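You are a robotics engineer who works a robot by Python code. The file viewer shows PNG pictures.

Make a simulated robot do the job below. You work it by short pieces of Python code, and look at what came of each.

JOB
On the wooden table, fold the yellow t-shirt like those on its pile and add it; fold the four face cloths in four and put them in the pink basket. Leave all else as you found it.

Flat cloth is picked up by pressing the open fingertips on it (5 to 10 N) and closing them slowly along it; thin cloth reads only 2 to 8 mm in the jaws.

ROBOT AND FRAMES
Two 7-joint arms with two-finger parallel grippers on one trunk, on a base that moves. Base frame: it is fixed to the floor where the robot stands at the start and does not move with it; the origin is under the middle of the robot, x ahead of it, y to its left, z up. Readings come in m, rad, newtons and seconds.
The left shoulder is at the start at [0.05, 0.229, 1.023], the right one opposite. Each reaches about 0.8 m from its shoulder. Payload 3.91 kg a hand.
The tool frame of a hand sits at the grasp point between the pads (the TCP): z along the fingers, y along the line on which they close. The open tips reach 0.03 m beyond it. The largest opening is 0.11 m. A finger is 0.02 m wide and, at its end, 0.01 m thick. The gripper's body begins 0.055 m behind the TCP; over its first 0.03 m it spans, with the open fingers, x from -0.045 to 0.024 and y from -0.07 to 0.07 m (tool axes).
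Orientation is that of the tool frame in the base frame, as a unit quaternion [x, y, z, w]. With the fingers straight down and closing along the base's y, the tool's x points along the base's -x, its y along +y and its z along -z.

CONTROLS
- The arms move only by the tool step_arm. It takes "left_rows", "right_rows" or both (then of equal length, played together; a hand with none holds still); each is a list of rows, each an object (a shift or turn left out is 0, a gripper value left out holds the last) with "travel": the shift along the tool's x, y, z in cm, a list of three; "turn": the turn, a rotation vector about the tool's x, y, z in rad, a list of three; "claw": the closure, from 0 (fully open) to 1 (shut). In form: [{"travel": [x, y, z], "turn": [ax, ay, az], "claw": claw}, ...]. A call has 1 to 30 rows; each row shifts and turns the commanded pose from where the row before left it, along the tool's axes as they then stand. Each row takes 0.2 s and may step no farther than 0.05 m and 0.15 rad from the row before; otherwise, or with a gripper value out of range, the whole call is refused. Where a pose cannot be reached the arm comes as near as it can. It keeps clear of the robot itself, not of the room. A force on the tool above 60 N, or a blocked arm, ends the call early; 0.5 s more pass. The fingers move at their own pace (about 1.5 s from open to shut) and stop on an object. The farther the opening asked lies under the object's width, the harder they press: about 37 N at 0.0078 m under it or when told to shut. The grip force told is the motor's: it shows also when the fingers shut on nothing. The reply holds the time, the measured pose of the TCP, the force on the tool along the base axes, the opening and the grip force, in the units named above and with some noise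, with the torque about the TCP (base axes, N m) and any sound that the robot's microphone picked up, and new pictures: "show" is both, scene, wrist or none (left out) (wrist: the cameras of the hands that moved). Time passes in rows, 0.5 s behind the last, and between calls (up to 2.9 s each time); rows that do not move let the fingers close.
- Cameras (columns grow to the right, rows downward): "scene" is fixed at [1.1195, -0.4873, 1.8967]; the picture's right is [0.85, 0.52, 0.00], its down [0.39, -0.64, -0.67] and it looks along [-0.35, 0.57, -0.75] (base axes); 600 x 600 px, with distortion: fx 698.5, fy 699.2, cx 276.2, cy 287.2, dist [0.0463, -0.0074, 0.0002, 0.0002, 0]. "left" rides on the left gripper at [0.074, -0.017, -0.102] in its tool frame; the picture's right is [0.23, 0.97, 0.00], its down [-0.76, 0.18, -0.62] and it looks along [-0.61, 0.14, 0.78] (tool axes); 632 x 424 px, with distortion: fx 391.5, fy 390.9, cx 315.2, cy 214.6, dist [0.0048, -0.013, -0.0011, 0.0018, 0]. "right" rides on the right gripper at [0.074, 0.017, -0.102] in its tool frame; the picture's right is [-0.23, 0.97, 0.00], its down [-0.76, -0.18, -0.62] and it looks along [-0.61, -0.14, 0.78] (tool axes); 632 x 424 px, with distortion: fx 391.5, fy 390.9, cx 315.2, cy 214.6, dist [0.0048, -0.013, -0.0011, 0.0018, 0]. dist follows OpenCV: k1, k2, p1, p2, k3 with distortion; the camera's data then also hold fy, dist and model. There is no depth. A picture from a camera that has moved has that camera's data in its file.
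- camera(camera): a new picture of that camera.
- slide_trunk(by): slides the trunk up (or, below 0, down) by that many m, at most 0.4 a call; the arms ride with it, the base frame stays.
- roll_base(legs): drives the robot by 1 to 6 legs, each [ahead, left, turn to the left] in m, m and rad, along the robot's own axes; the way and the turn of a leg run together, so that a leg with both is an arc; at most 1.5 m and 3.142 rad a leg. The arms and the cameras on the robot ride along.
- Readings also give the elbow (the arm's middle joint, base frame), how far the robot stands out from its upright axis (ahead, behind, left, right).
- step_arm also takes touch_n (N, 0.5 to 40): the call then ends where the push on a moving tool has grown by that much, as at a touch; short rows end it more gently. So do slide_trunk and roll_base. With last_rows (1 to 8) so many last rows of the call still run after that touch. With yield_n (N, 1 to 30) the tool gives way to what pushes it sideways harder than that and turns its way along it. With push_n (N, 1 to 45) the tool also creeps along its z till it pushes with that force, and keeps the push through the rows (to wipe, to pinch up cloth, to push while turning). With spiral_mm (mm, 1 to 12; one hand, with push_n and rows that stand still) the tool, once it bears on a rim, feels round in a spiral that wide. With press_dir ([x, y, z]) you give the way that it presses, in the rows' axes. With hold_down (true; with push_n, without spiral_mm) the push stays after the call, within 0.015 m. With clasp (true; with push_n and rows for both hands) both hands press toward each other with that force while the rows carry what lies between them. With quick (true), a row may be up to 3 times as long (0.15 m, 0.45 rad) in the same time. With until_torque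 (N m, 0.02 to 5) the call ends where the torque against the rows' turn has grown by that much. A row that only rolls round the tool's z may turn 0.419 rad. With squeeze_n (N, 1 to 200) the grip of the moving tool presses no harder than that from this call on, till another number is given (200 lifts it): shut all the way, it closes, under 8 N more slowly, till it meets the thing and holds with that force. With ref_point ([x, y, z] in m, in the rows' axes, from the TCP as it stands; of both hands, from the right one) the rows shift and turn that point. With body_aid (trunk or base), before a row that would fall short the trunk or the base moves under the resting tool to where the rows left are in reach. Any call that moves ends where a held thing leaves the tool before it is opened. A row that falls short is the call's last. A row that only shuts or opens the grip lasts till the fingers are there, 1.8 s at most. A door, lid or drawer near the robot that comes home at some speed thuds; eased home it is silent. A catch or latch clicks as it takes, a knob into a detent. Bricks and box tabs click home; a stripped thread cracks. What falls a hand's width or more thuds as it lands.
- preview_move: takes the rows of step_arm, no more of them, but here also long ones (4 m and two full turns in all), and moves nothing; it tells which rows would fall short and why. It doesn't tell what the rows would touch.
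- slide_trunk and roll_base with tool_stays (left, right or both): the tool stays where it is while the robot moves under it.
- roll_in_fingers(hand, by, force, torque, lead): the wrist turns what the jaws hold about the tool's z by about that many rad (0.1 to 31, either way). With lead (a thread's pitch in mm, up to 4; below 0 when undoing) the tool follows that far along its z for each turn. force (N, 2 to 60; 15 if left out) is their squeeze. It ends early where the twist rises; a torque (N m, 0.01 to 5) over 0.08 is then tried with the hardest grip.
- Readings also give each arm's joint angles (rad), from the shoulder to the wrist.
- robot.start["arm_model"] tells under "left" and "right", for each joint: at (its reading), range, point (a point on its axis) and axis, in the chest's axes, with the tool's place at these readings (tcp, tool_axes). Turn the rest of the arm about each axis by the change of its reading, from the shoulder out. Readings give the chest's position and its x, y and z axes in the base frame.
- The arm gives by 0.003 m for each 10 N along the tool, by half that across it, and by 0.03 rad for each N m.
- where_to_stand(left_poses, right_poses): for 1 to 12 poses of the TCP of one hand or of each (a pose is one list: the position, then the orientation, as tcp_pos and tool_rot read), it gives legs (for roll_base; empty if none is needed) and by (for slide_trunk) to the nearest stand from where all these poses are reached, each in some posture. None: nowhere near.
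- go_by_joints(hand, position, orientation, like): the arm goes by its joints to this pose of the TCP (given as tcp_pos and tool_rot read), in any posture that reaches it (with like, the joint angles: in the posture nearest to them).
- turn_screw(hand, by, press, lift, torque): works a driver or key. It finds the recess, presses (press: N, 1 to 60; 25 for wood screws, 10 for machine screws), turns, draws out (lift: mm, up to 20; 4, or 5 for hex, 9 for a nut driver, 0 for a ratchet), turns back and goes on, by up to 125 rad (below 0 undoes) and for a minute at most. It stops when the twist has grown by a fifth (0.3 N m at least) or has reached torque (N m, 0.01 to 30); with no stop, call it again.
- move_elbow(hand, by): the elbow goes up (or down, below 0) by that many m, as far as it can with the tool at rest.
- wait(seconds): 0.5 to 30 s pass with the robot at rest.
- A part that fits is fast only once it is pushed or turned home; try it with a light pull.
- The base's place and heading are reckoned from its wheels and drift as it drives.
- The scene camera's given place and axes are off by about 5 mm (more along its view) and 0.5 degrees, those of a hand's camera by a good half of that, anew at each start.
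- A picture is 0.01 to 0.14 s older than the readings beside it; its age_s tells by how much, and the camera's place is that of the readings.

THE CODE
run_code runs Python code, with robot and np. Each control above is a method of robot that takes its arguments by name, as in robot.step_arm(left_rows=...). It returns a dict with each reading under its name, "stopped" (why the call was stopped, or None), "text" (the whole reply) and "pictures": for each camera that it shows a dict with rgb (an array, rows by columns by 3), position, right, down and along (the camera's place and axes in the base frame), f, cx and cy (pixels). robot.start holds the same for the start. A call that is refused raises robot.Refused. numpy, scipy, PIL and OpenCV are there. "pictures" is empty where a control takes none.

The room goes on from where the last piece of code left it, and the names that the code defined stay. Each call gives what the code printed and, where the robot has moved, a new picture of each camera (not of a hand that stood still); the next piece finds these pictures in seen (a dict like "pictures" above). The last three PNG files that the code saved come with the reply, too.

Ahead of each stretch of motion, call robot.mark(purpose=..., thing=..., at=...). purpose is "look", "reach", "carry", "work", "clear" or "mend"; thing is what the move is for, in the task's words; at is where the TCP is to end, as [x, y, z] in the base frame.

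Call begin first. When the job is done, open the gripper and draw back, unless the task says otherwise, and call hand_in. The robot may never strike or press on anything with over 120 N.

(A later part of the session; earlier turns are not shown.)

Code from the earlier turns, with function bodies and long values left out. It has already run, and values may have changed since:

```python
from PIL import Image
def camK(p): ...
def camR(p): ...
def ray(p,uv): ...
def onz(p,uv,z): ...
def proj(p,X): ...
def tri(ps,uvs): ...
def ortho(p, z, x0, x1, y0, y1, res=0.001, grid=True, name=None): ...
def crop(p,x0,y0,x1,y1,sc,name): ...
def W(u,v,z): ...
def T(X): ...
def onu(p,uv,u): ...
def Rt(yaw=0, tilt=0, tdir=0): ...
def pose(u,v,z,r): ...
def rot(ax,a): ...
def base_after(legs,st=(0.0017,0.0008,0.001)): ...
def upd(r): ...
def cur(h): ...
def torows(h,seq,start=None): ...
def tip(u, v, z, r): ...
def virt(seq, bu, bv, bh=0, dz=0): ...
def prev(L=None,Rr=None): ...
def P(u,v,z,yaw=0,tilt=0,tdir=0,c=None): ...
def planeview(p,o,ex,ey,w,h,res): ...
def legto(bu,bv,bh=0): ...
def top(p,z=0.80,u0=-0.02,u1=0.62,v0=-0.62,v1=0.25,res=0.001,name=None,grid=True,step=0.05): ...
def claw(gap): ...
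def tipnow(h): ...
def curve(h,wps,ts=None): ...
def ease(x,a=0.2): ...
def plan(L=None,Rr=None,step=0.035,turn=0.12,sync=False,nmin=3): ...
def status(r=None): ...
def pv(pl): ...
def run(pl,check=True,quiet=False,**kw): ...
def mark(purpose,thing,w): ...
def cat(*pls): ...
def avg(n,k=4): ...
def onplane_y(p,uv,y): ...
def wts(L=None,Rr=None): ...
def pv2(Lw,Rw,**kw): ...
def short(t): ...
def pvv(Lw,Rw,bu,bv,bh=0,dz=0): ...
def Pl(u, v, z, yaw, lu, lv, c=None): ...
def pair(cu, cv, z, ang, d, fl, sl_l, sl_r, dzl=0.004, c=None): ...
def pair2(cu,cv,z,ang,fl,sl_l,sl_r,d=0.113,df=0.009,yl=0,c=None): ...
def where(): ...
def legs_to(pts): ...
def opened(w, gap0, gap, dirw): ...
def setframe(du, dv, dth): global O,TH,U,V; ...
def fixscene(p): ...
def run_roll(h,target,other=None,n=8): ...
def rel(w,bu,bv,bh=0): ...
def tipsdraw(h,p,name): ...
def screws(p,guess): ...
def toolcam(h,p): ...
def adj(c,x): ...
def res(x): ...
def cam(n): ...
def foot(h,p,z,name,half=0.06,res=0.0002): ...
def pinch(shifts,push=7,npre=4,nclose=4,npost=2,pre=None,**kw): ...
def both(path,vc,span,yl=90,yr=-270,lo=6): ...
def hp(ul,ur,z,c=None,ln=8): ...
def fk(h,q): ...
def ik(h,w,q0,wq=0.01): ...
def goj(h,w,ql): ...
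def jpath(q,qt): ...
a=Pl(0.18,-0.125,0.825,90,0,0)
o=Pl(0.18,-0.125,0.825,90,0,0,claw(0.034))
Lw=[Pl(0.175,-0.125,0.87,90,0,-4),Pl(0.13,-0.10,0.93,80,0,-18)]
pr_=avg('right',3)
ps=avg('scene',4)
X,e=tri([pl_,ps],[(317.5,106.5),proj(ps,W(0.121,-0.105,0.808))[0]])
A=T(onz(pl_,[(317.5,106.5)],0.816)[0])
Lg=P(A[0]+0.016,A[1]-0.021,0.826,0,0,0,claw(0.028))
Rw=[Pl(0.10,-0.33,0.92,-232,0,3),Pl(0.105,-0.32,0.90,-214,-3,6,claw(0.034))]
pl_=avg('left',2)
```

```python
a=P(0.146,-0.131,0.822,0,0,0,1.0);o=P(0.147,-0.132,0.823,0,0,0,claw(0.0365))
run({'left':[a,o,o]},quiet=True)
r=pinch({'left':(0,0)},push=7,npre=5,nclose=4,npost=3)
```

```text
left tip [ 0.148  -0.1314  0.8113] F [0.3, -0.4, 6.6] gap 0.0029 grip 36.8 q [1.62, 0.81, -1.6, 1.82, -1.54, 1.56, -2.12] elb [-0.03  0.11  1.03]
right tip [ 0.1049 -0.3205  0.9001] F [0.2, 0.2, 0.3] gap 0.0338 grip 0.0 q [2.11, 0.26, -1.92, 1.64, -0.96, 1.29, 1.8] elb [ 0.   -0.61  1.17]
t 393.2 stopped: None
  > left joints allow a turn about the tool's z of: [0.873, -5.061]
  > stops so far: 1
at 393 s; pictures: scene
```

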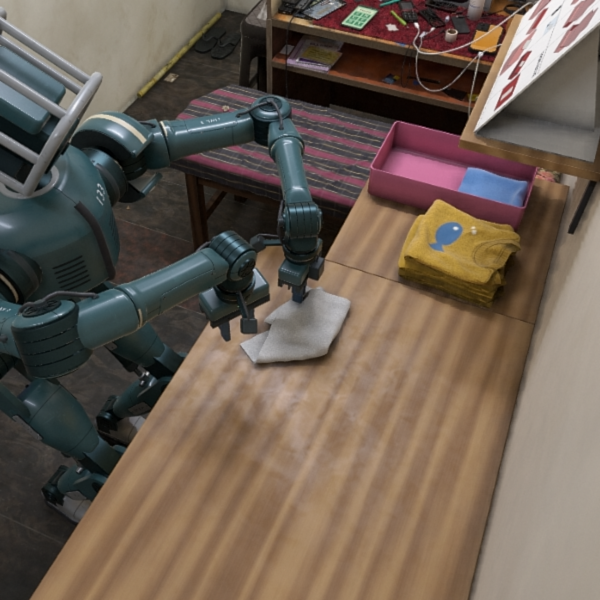

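```python
r=run(plan([Pl(0.149,-0.133,0.835,0,0,-6),Pl(0.152,-0.138,0.865,0,0,-18)],None,step=0.02))
pr_=avg('right',3);top(pr_,z=0.805,u0=0.04,u1=0.2,v0=-0.36,v1=-0.18,res=0.00025,name='r.png',step=0.02)
```

```text
left tip [ 0.1516 -0.1382  0.8616] F [-0.1, -0.2, -0.1] gap 0.0026 grip 35.5 q [1.6, 0.94, -1.45, 1.79, -1.32, 1.47, -2.27] elb [-0.06  0.14  1.03]
right tip [ 0.1052 -0.3203  0.9001] F [0.1, 0.2, 0.2] gap 0.0338 grip 0.1 q [2.11, 0.26, -1.92, 1.64, -0.96, 1.29, 1.8] elb [ 0.   -0.61  1.17]
t 394.4 stopped: None
  > left joints allow a turn about the tool's z of: [0.698, -5.411]
  > stops so far: 1
at 394 s; pictures: scene, left, r.png
```

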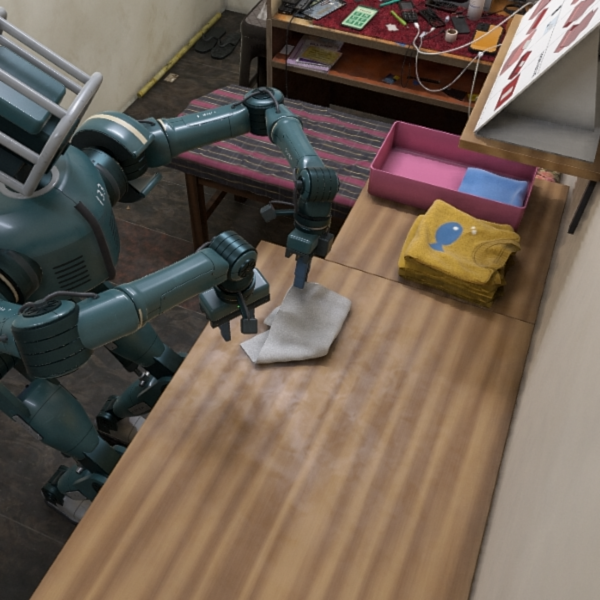

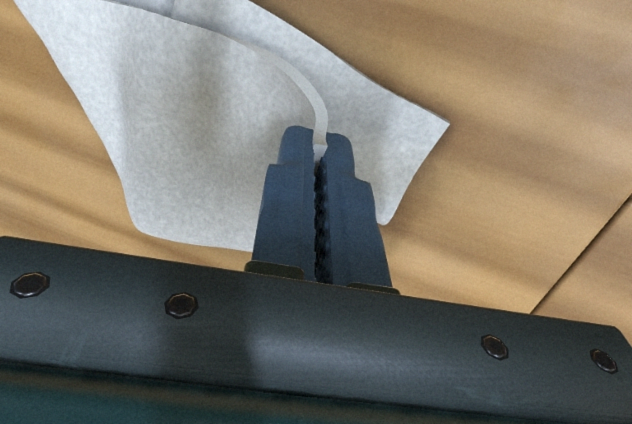

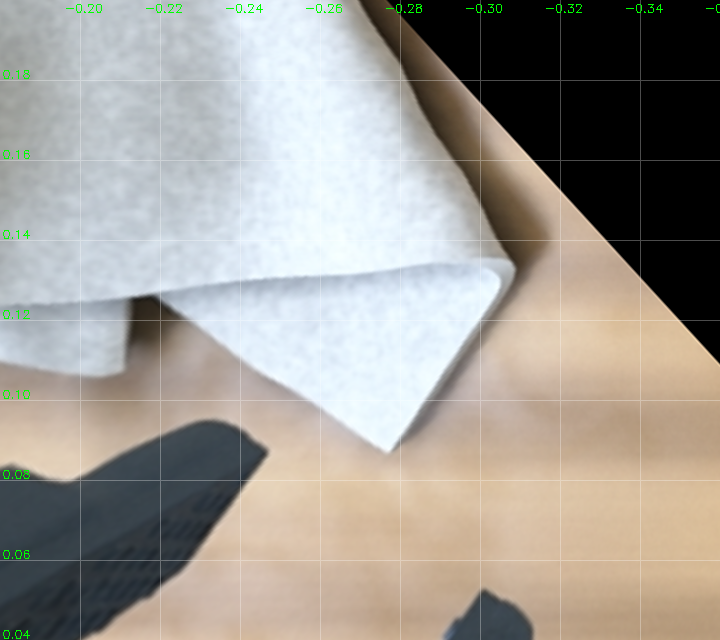

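```python
Rg=P(0.113,-0.264,0.816,-200,0,0,claw(0.036))
Lw=[Pl(0.154,-0.136,0.872,0,0,-26),Pl(0.155,-0.135,0.875,0,0,-28)]
Rw=[Pl(0.108,-0.272,0.86,-203,-1,2,claw(0.036)),Rg]
mark('reach','white face cloth',Rg)
r=run(plan(Lw,Rw,step=0.022,sync=True))
pr_=avg('right',2);foot('right',pr_,0.805,'r.png')
```

```text
left tip [ 0.1552 -0.1345  0.8748] F [-0.3, -0.1, 0.0] gap 0.0026 grip 35.2 q [1.54, 1.01, -1.38, 1.75, -1.2, 1.4, -2.38] elb [-0.07  0.16  1.02]
right tip [ 0.113  -0.2631  0.8154] F [0.3, -0.1, 0.3] gap 0.0368 grip 0.0 q [1.96, -0.0, -1.99, 1.5, -1.12, 1.22, 1.68] elb [ 0.03 -0.53  1.13]
t 396.2 stopped: None
  > left joints allow a turn about the tool's z of: [0.524, -5.76]
  > right joints allow a turn about the tool's z of: [1.745, -4.712]
  > stops so far: 1
at 396 s; pictures: scene, right, left, r.png
```

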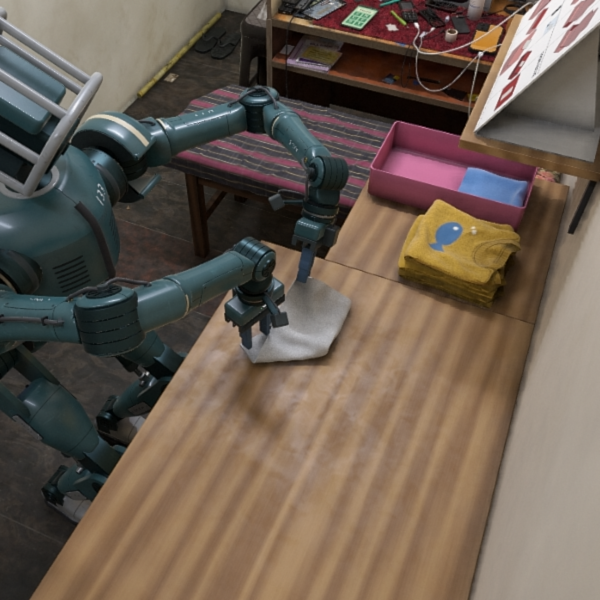

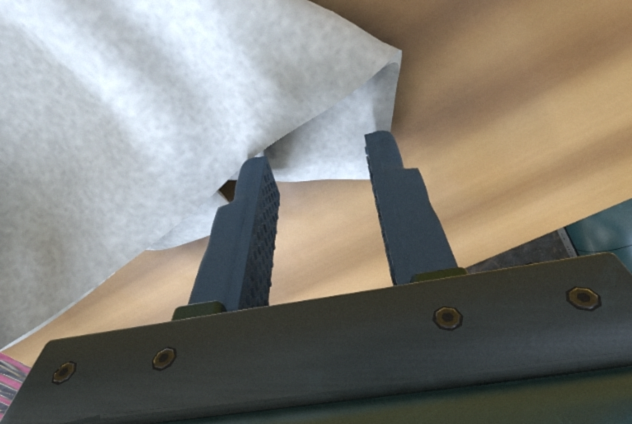

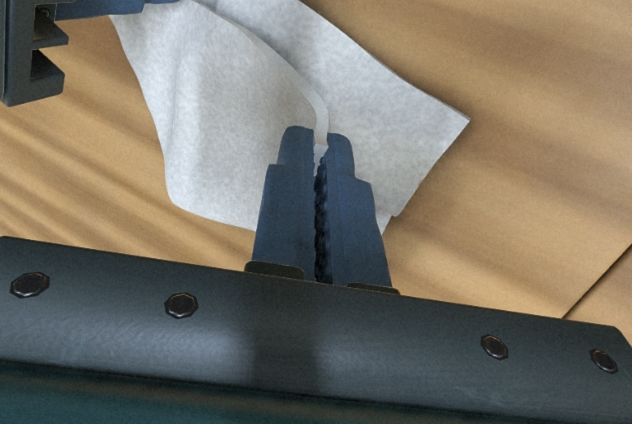

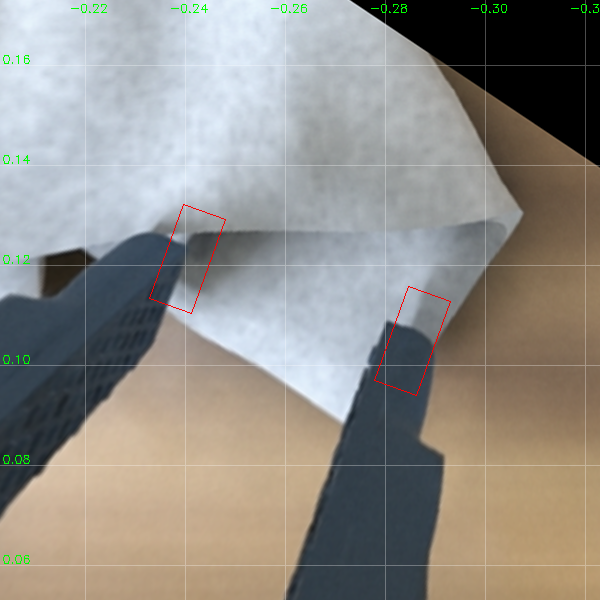

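```python
r=pinch({'right':(0,0)},push=7,npre=5,nclose=4,npost=3)
```

```text
left tip [ 0.1547 -0.1351  0.8744] F [0.1, -2.3, -1.3] gap 0.0026 grip 35.6 q [1.54, 1.01, -1.38, 1.75, -1.2, 1.4, -2.38] elb [-0.07  0.16  1.02]
right tip [ 0.1141 -0.262   0.8026] F [0.6, 2.3, 6.7] gap 0.0045 grip 28.2 q [1.94, -0.01, -2.0, 1.5, -1.14, 1.19, 1.68] elb [ 0.03 -0.53  1.13]
t 400.2 stopped: None
  > right joints allow a turn about the tool's z of: [1.745, -4.712]
  > stops so far: 1
at 400 s; pictures: scene, right
```

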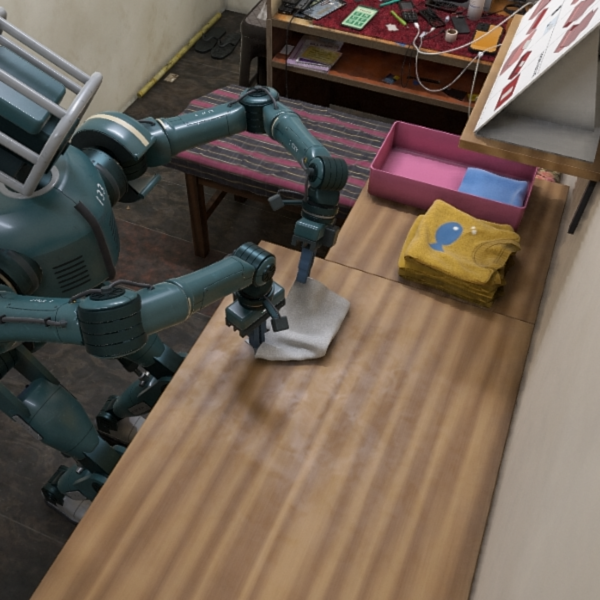

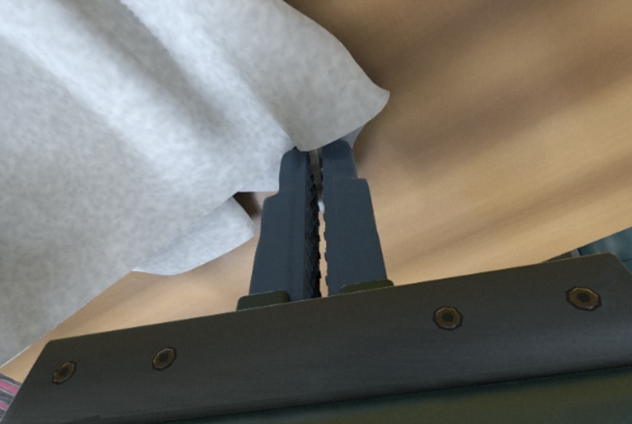

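```python
Lw=[Pl(0.153,-0.138,0.885,0,0,-26),Pl(0.15,-0.14,0.91,0,0,-22)]
Rw=[P(0.112,-0.263,0.83,-198,0),P(0.108,-0.272,0.875,-185,0)]
mark('work','white face cloth',Pl(0.05,-0.18,1.10,0,18,-8))
r=run(plan(Lw,Rw,step=0.02,sync=True))
ps=avg('scene',3);crop(ps,170,230,370,450,5,'c.png')
```

```text
left tip [ 0.1506 -0.1394  0.9108] F [-0.2, -0.2, -0.1] gap 0.0026 grip 35.6 q [1.64, 0.95, -1.37, 1.75, -1.22, 1.53, -2.28] elb [-0.06  0.15  1.04]
right tip [ 0.1076 -0.2734  0.8715] F [0.4, 0.4, 0.1] gap 0.0045 grip 28.0 q [2.03, 0.06, -1.89, 1.52, -1.08, 1.34, 1.41] elb [ 0.02 -0.55  1.15]
t 401.9 stopped: None
  > left joints allow a turn about the tool's z of: [0.698, -5.411]
  > right joints allow a turn about the tool's z of: [2.094, -4.363]
  > stops so far: 1
at 402 s; pictures: scene, right, left, c.png
```

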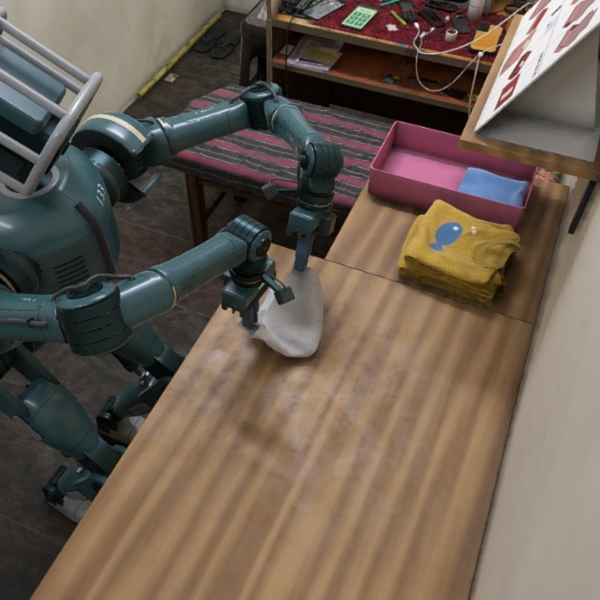

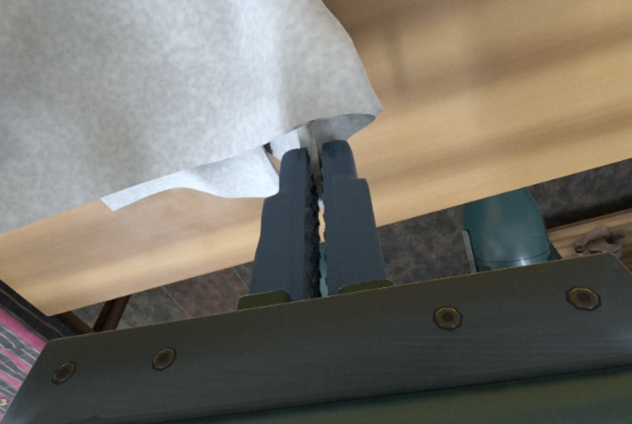

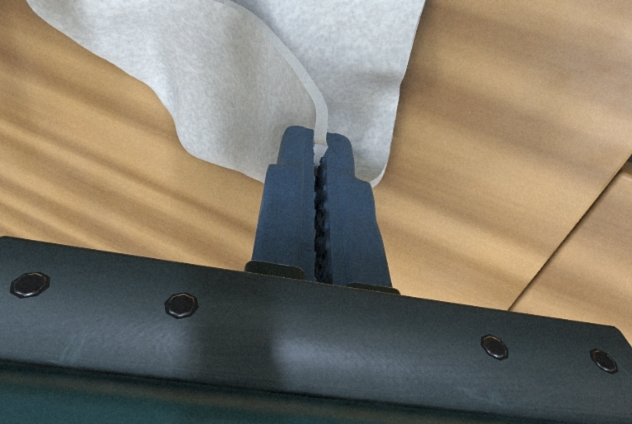

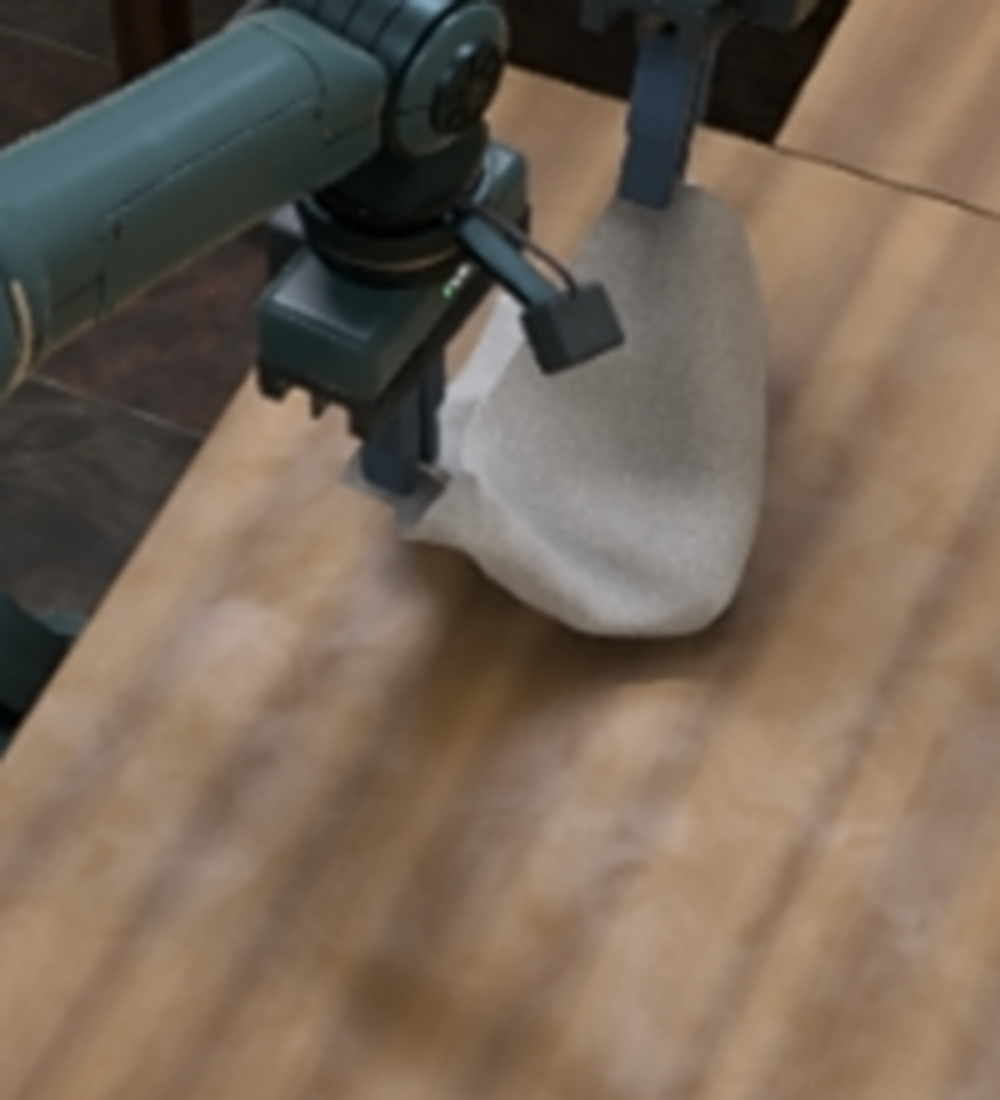

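```python
Lw=[Pl(0.125,-0.17,0.97,0,5,-16),Pl(0.085,-0.19,1.04,0,12,-12),Pl(0.05,-0.195,1.10,0,19,-10)]
Rw=[Pl(0.105,-0.335,0.955,-150,5,4),Pl(0.08,-0.385,1.035,-110,12,8),Pl(0.05,-0.415,1.096,-80,19,10)]
r=run(plan(Lw,Rw,step=0.028,turn=0.13,sync=True))
ps=avg('scene',2);crop(ps,80,150,340,450,4,'c.png')
```

```text
left tip [ 0.0493 -0.1955  1.0993] F [-0.1, -0.1, -0.3] gap 0.0026 grip 35.5 q [2.15, 0.75, -1.22, 1.96, -1.14, 1.81, -1.77] elb [-0.06  0.1   1.16]
right tip [ 0.0493 -0.4157  1.0961] F [0.2, 0.0, 0.3] gap 0.0042 grip 27.3 q [2.26, 0.66, -1.36, 1.93, -1.11, 1.68, -0.37] elb [-0.07 -0.73  1.19]
t 406.0 stopped: None
  > left joints allow a turn about the tool's z of: [1.222, -5.061]
  > right joints allow a turn about the tool's z of: [3.665, -2.618]
  > stops so far: 1
at 406 s; pictures: scene, right, left, c.png
```

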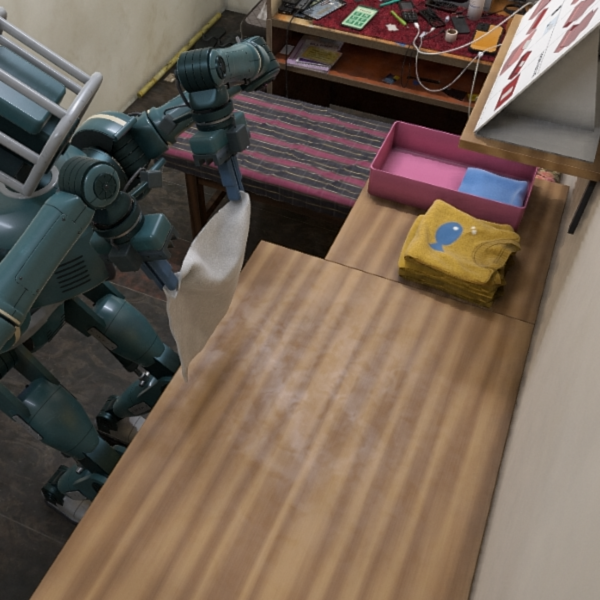

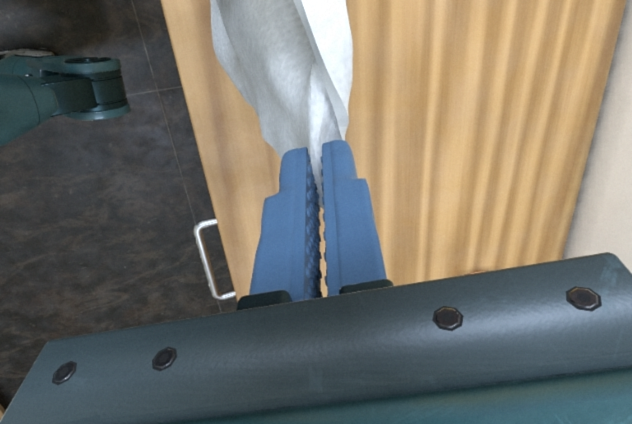

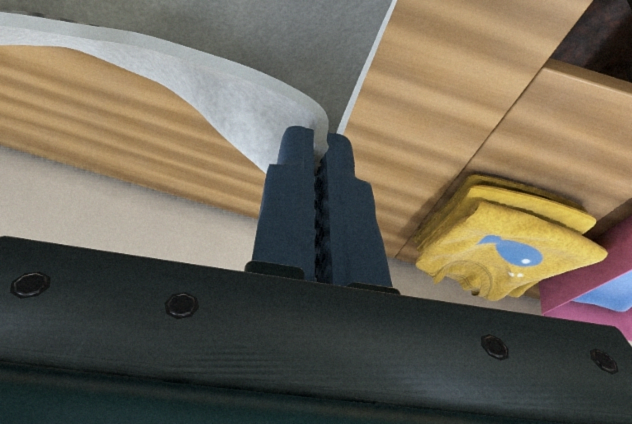

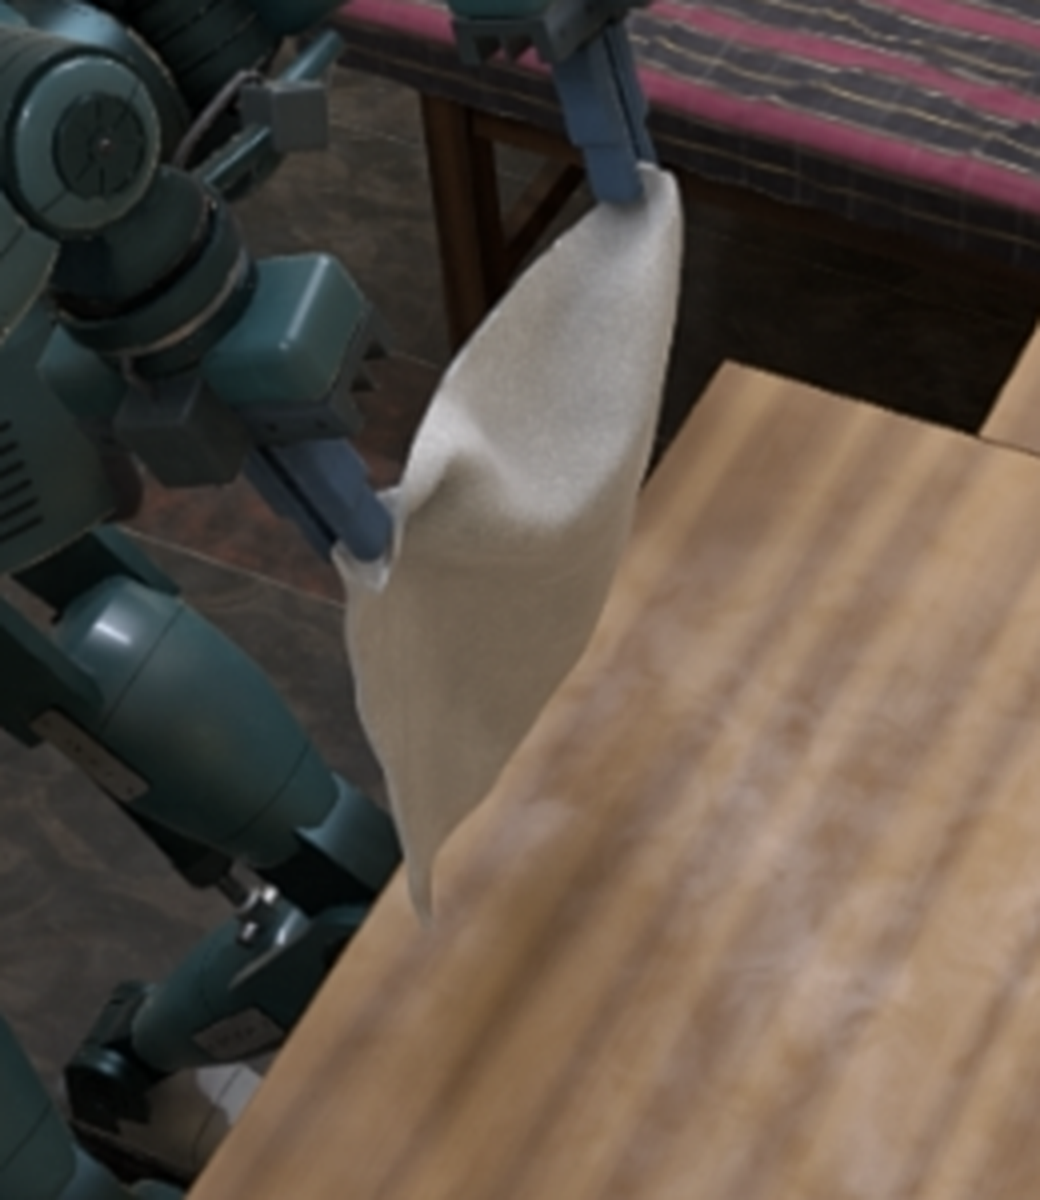

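```python
def both(path,vc,span,yl,yr,ll=6,lr=6):
    L=[Pl(u,vc+span/2,z+0.004,yl,ln,-ll) for u,z,ln in path];Rr=[Pl(u,vc-span/2,z,yr,ln,lr) for u,z,ln in path];return L,Rr
Lw,Rw=both([(-0.03,1.06,20),(-0.04,0.99,14),(0.03,0.945,8),(0.15,0.92,6),(0.265,0.915,10)],-0.305,0.238,0,-86,14,8)
mark('work','white face cloth',Lw[-1])
r=run(plan(Lw,Rw,step=0.028,sync=True))
ps=avg('scene',4);top(ps,z=0.805,u0=-0.03,u1=0.37,v0=-0.55,v1=-0.05,res=0.0005,name='top.png')
```

```text
left tip [ 0.2653 -0.1864  0.9189] F [-0.1, -1.7, -0.1] gap 0.0026 grip 35.6 q [1.72, 0.59, -1.46, 1.36, -1.44, 1.49, -2.35] elb [0.01 0.06 1.06]
right tip [ 0.2644 -0.4239  0.914 ] F [-0.1, 1.6, 0.2] gap 0.0042 grip 26.9 q [1.84, 0.44, -1.66, 1.3, -1.38, 1.44, -0.79] elb [ 0.02 -0.67  1.1 ]
t 412.0 stopped: None
  > left joints allow a turn about the tool's z of: [0.524, -5.411]
  > right joints allow a turn about the tool's z of: [3.84, -2.094]
  > stops so far: 1
at 412 s; pictures: scene, right, left, top.png
```

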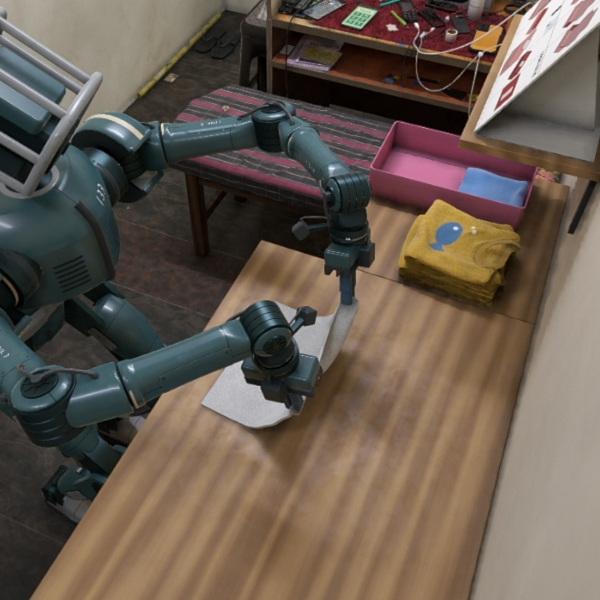

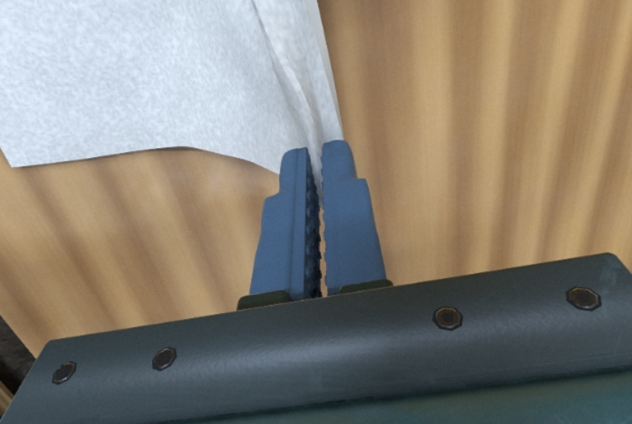

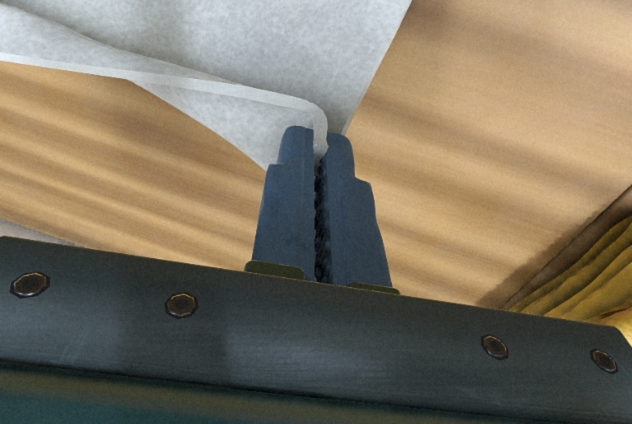

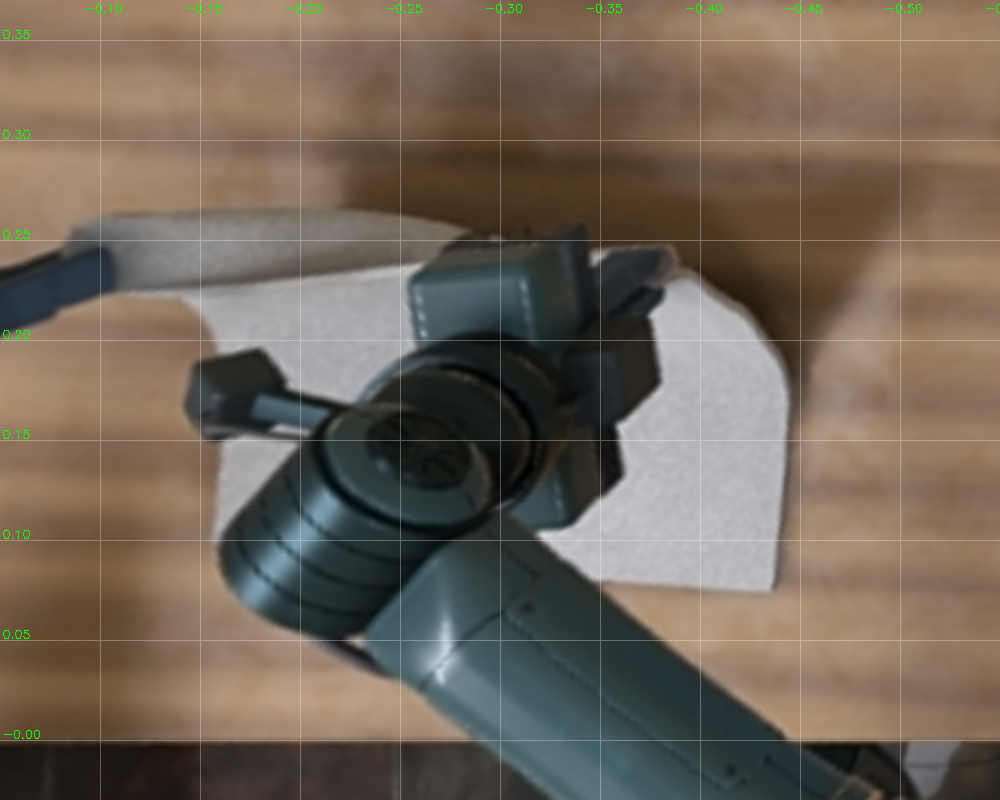

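```python
Lw=[Pl(0.235,-0.184,0.905,-1,8,-15),Pl(0.18,-0.181,0.868,-2,4,-18),Pl(0.13,-0.179,0.838,-3,0,-20)]
Rw=[Pl(0.232,-0.421,0.90,-88,15,7),Pl(0.18,-0.418,0.864,-90,26,5),Pl(0.135,-0.416,0.836,-92,36,3)]
mark('work','white face cloth',Lw[-1])
r=run(plan(Lw,Rw,step=0.018,sync=True))
ps=avg('scene',4);top(ps,z=0.805,u0=-0.03,u1=0.37,v0=-0.55,v1=-0.05,res=0.0005,name='top.png')
```

```text
left tip [ 0.1297 -0.1791  0.837 ] F [0.2, -1.4, 0.1] gap 0.0026 grip 35.4 q [1.56, 0.91, -1.48, 1.9, -1.38, 1.36, -2.19] elb [-0.05  0.14  1.02]
right tip [ 0.1349 -0.4151  0.8362] F [0.1, 0.5, 0.6] gap 0.0042 grip 26.7 q [1.85, 0.61, -1.88, 2.26, -2.13, 1.33, 0.22] elb [-0.01 -0.72  1.09]
t 414.8 stopped: None
  > left joints allow a turn about the tool's z of: [0.698, -5.236]
  > right joints allow a turn about the tool's z of: [3.491, -3.665]
  > stops so far: 1
at 415 s; pictures: scene, right, left, top.png
```

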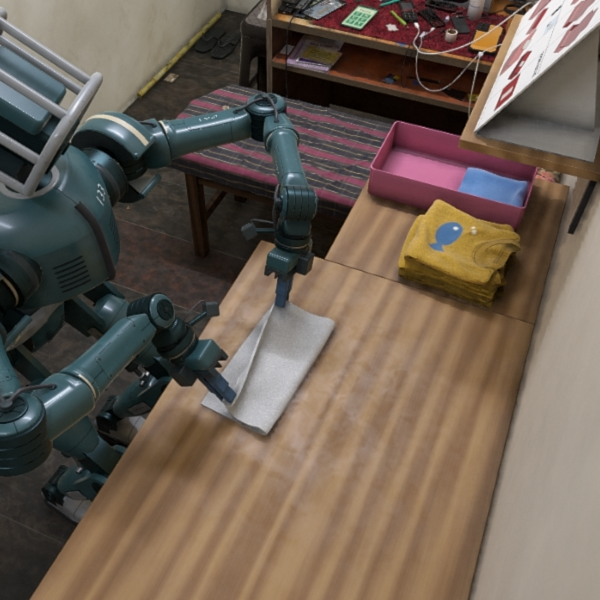

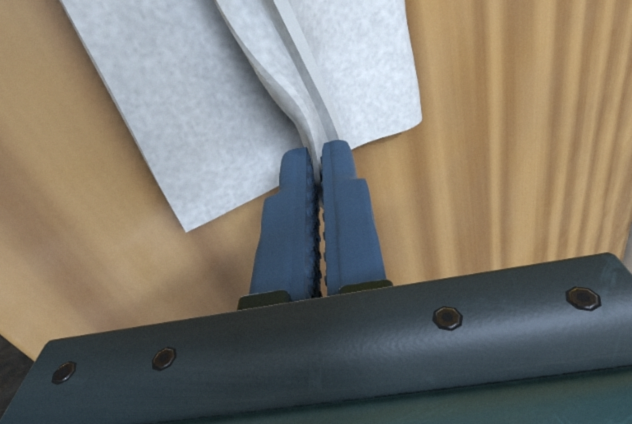

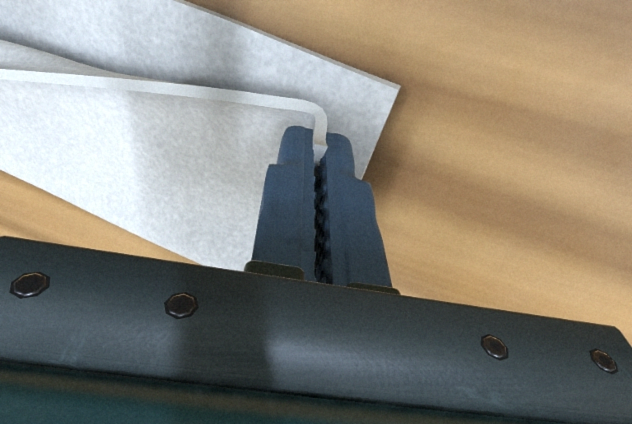

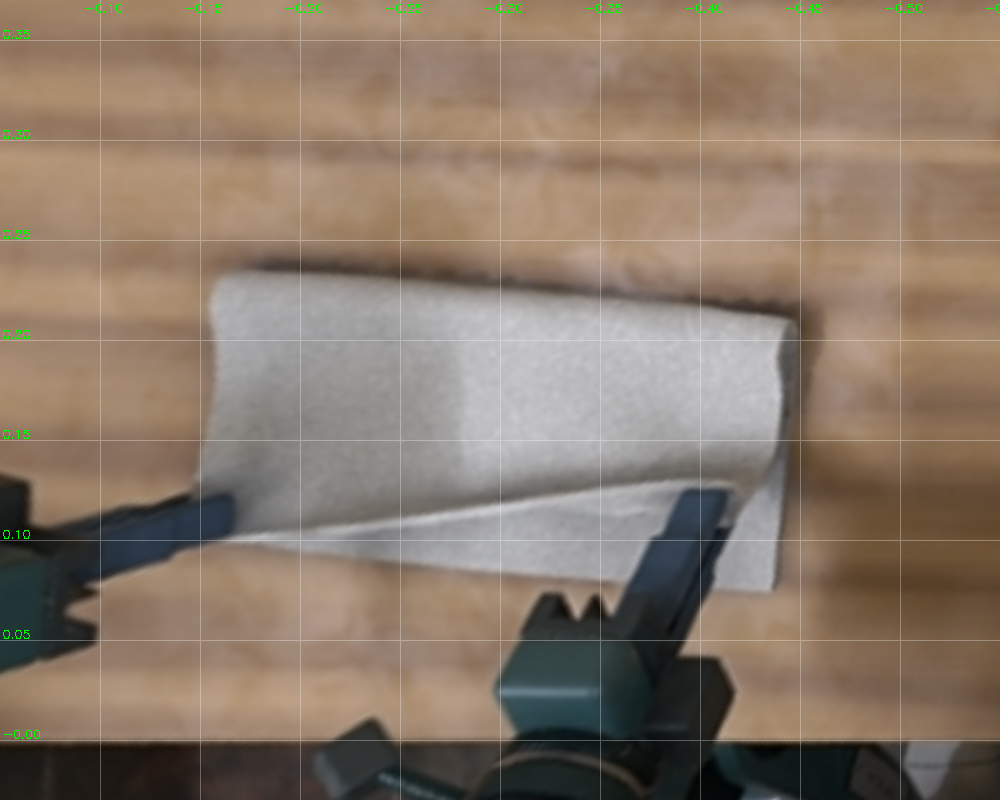

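```python
pl_=avg('left',2);pr_=avg('right',2)
cl_=T(onz(pl_,[(400,87)],0.808)[0]);he=T(onz(pl_,[(300,104)],0.836)[0]);cr_=T(onz(pr_,[(187,232)],0.805)[0]);print(cl_,he,cr_)
ul=0.1297-(he[0]-cl_[0])+0.002;vl=cl_[1]-0.018;ur=cr_[0]+0.038;vr=cr_[1]+0.016;print(ul,vl,ur,vr)
vr=max(vr,vl-0.238)
a=(Pl(ul,vl,0.821,-4,0,-20),Pl(ur,vr,0.823,-94,40,2))
mark('work','white face cloth',a[0])
r=run(plan([a[0]],[a[1]],step=0.012))
o=(Pl(ul,vl+0.005,0.824,-4,0,-20,claw(0.02)),Pl(ur-0.008,vr,0.826,-94,40,2,claw(0.022)))
Lw=[Pl(ul,vl+0.012,0.855,-4,0,-14),Pl(0.15,-0.19,0.90,-4,0,-4,claw(0.046))]
Rw=[Pl(ur-0.035,vr,0.853,-94,36,2),Pl(0.085,-0.46,0.91,-100,15,2,claw(0.036))]
mark('clear','white face cloth',Lw[-1])
run({'left':[o[0]]*3,'right':[o[1]]*3},quiet=True)
r=run(plan(Lw,Rw,step=0.025,sync=True))
ps=avg('scene',4);top(ps,z=0.805,u0=-0.03,u1=0.37,v0=-0.55,v1=-0.05,res=0.0005,name='top.png')
```

```text
[ 0.10520745 -0.15772253  0.808     ] [ 0.11217211 -0.18858252  0.836     ] [ 0.07596783 -0.42397365  0.805     ]
0.12473534568991378 -0.17572252550431589 0.11396782933816318 -0.40797365344146047
left tip [ 0.1252 -0.1755  0.8216] F [0.1, -0.5, 0.4] gap 0.0026 grip 35.1 q [1.52, 0.93, -1.49, 1.92, -1.39, 1.32, -2.23] elb [-0.05  0.14  1.01]
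right tip [ 0.1143 -0.4084  0.8228] F [0.3, -0.7, 1.0] gap 0.0042 grip 26.7 q [1.8, 0.56, -1.91, 2.35, -2.29, 1.43, 0.41] elb [ 0.   -0.7   1.08]
t 415.9 stopped: None
  > left joints allow a turn about the tool's z of: [0.698, -5.236]
  > right joints allow a turn about the tool's z of: [3.316, -4.014]
  > stops so far: 1
left tip [ 0.1502 -0.1901  0.9005] F [-0.2, -0.1, 0.0] gap 0.0464 grip 0.0 q [1.76, 0.66, -1.51, 1.72, -1.36, 1.67, -2.11] elb [-0.    0.08  1.07]
right tip [ 0.0843 -0.4599  0.9097] F [0.2, 0.0, 0.6] gap 0.0346 grip 0.1 q [1.98, 0.78, -1.65, 2.17, -1.46, 1.49, -0.02] elb [-0.05 -0.76  1.11]
t 418.7 stopped: None
  > left joints allow a turn about the tool's z of: [0.873, -5.236]
  > right joints allow a turn about the tool's z of: [2.967, -2.967]
  > stops so far: 1
at 419 s; pictures: scene, right, left, top.png
```

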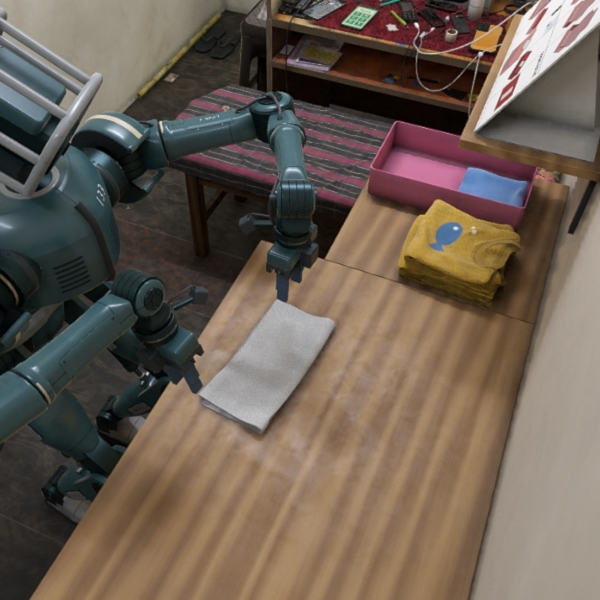

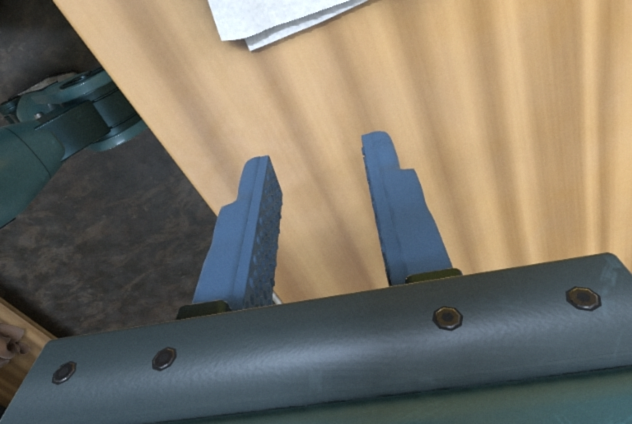

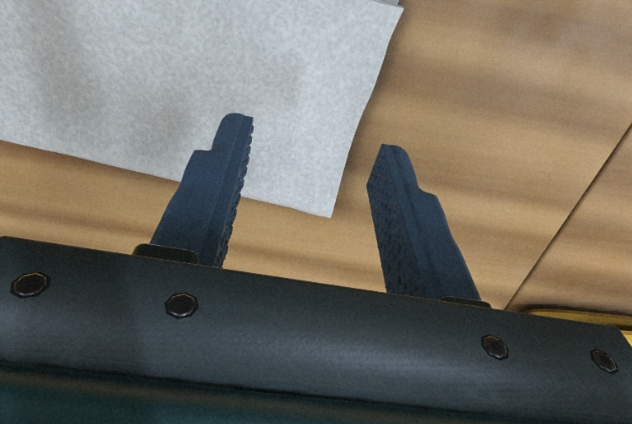

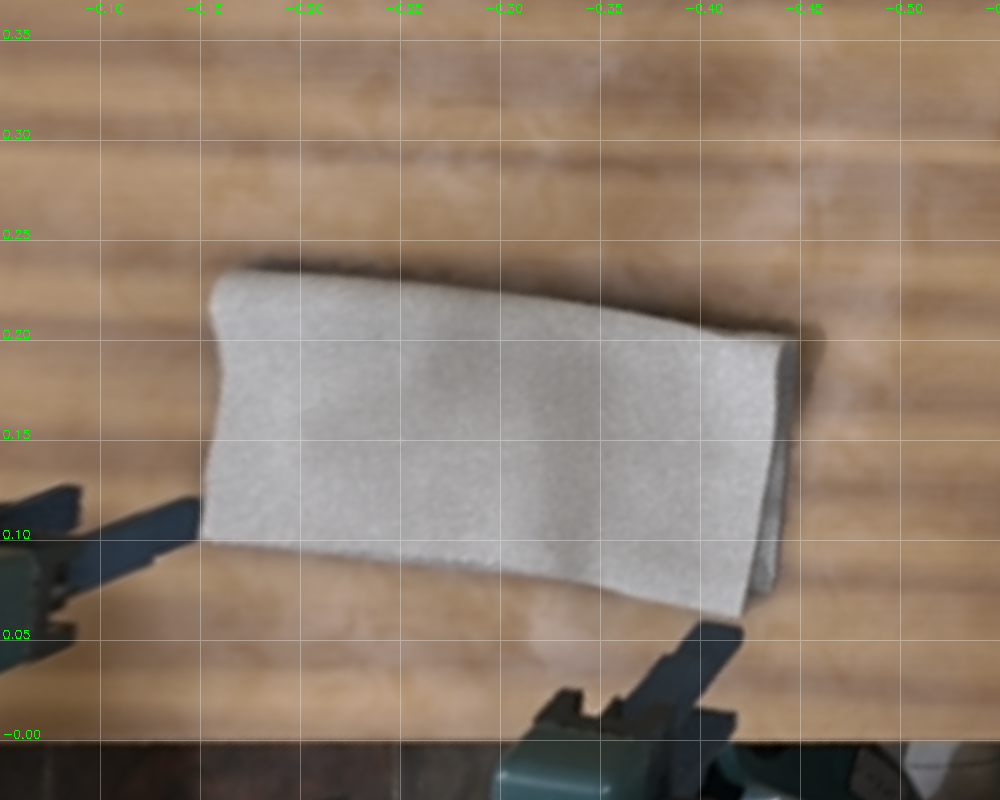

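```python
pl_=avg('left',2)
a=np.array([T(x) for x in onz(pl_,[(403,8),(332,218),(0,140)],0.814)]);print(a.round(3))
ang=-6.0;e=np.array([np.sin(np.radians(ang)),-np.cos(np.radians(ang))]);n=np.array([np.cos(np.radians(ang)),np.sin(np.radians(ang))])
c=a[0,:2]*0.5+a[1,:2]*0.5+0.139*e-0.011*n;print(c)
Lg=P(c[0],c[1],0.818,ang,0,0,claw(0.046))
Lw=[P(c[0],c[1]+0.045,0.88,ang,0),P(c[0],c[1]+0.003,0.845,ang,0),Lg]
Rw=[Pl(0.09,-0.54,0.95,-125,6,0),Pl(0.10,-0.58,0.97,-145,3,0),Pl(0.10,-0.59,0.975,-150,3,0)]
mark('reach','white face cloth',Lg)
r=run(plan(Lw,Rw,step=0.028,turn=0.14,sync=True),quiet=True)
r=pinch({'left':(0,0)},push=8,npre=4,nclose=7,npost=3)
```

```text
[[ 0.108 -0.158  0.814]
 [ 0.246 -0.167  0.814]
 [ 0.229 -0.394  0.814]]
[ 0.15164866 -0.29971946]
left tip [ 0.1523 -0.3004  0.8119] F [-0.7, 0.1, 8.4] gap 0.0078 grip 28.5 q [1.63, 0.31, -1.61, 1.58, -1.52, 1.54, -1.98] elb [ 0.04 -0.02  1.04]
right tip [ 0.0997 -0.5899  0.9752] F [0.3, 0.1, 0.3] gap 0.0346 grip 0.1 q [2.11, 1.01, -1.67, 1.87, -1.23, 1.78, 0.36] elb [-0.11 -0.8   1.11]
t 425.9 stopped: None
  > left joints allow a turn about the tool's z of: [0.873, -4.887]
  > stops so far: 1
at 426 s; pictures: scene, right, left
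```

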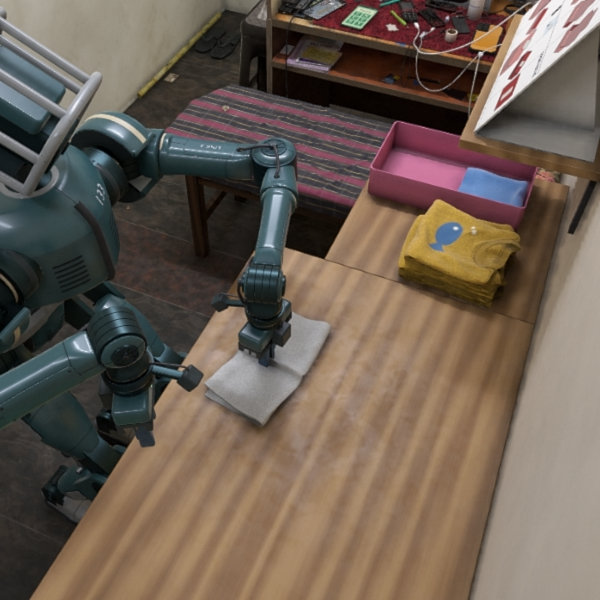

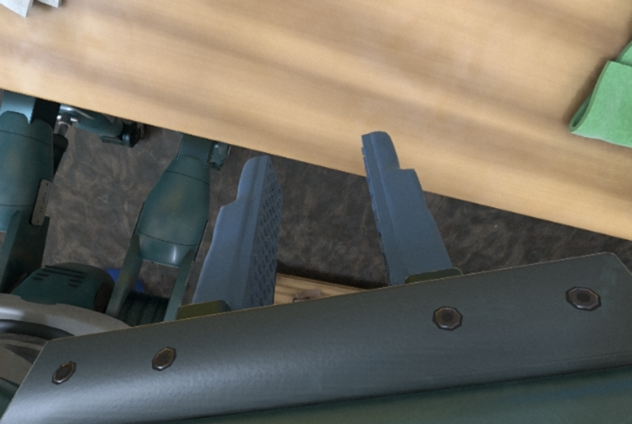

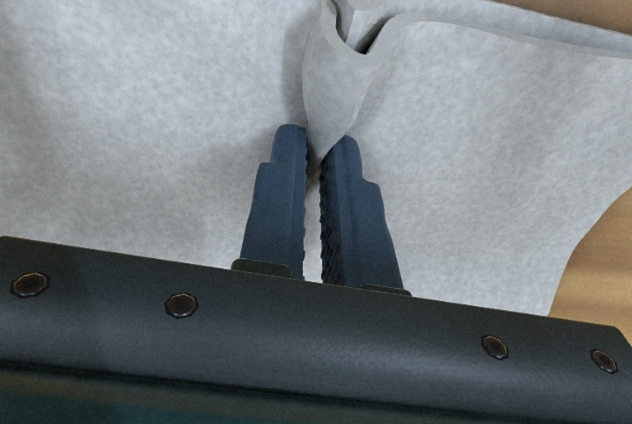

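```python
Lw=[P(0.152,-0.300,0.89,-6,0),P(0.15,-0.294,0.955,2,0),P(0.13,-0.23,0.985,50,4),P(0.10,-0.16,0.985,95,8)]
mark('work','white face cloth',Lw[-1])
r=run(plan(Lw,None,step=0.024,turn=0.12))
ps=avg('scene',3);crop(ps,170,170,330,370,6,'c.png')
```

```text
left tip [ 0.1005 -0.1594  0.9815] F [0.1, -0.5, -0.2] gap 0.007 grip 29.9 q [2.05, 0.78, -1.54, 1.93, -1.25, 1.74, -0.29] elb [-0.05  0.11  1.13]
right tip [ 0.1001 -0.5899  0.975 ] F [0.2, 0.0, 0.3] gap 0.0346 grip 0.1 q [2.11, 1.0, -1.67, 1.87, -1.22, 1.78, 0.36] elb [-0.11 -0.8   1.11]
t 433.7 stopped: None
  > left joints allow a turn about the tool's z of: [2.793, -3.665]
  > stops so far: 1
at 434 s; pictures: scene, left, c.png
```

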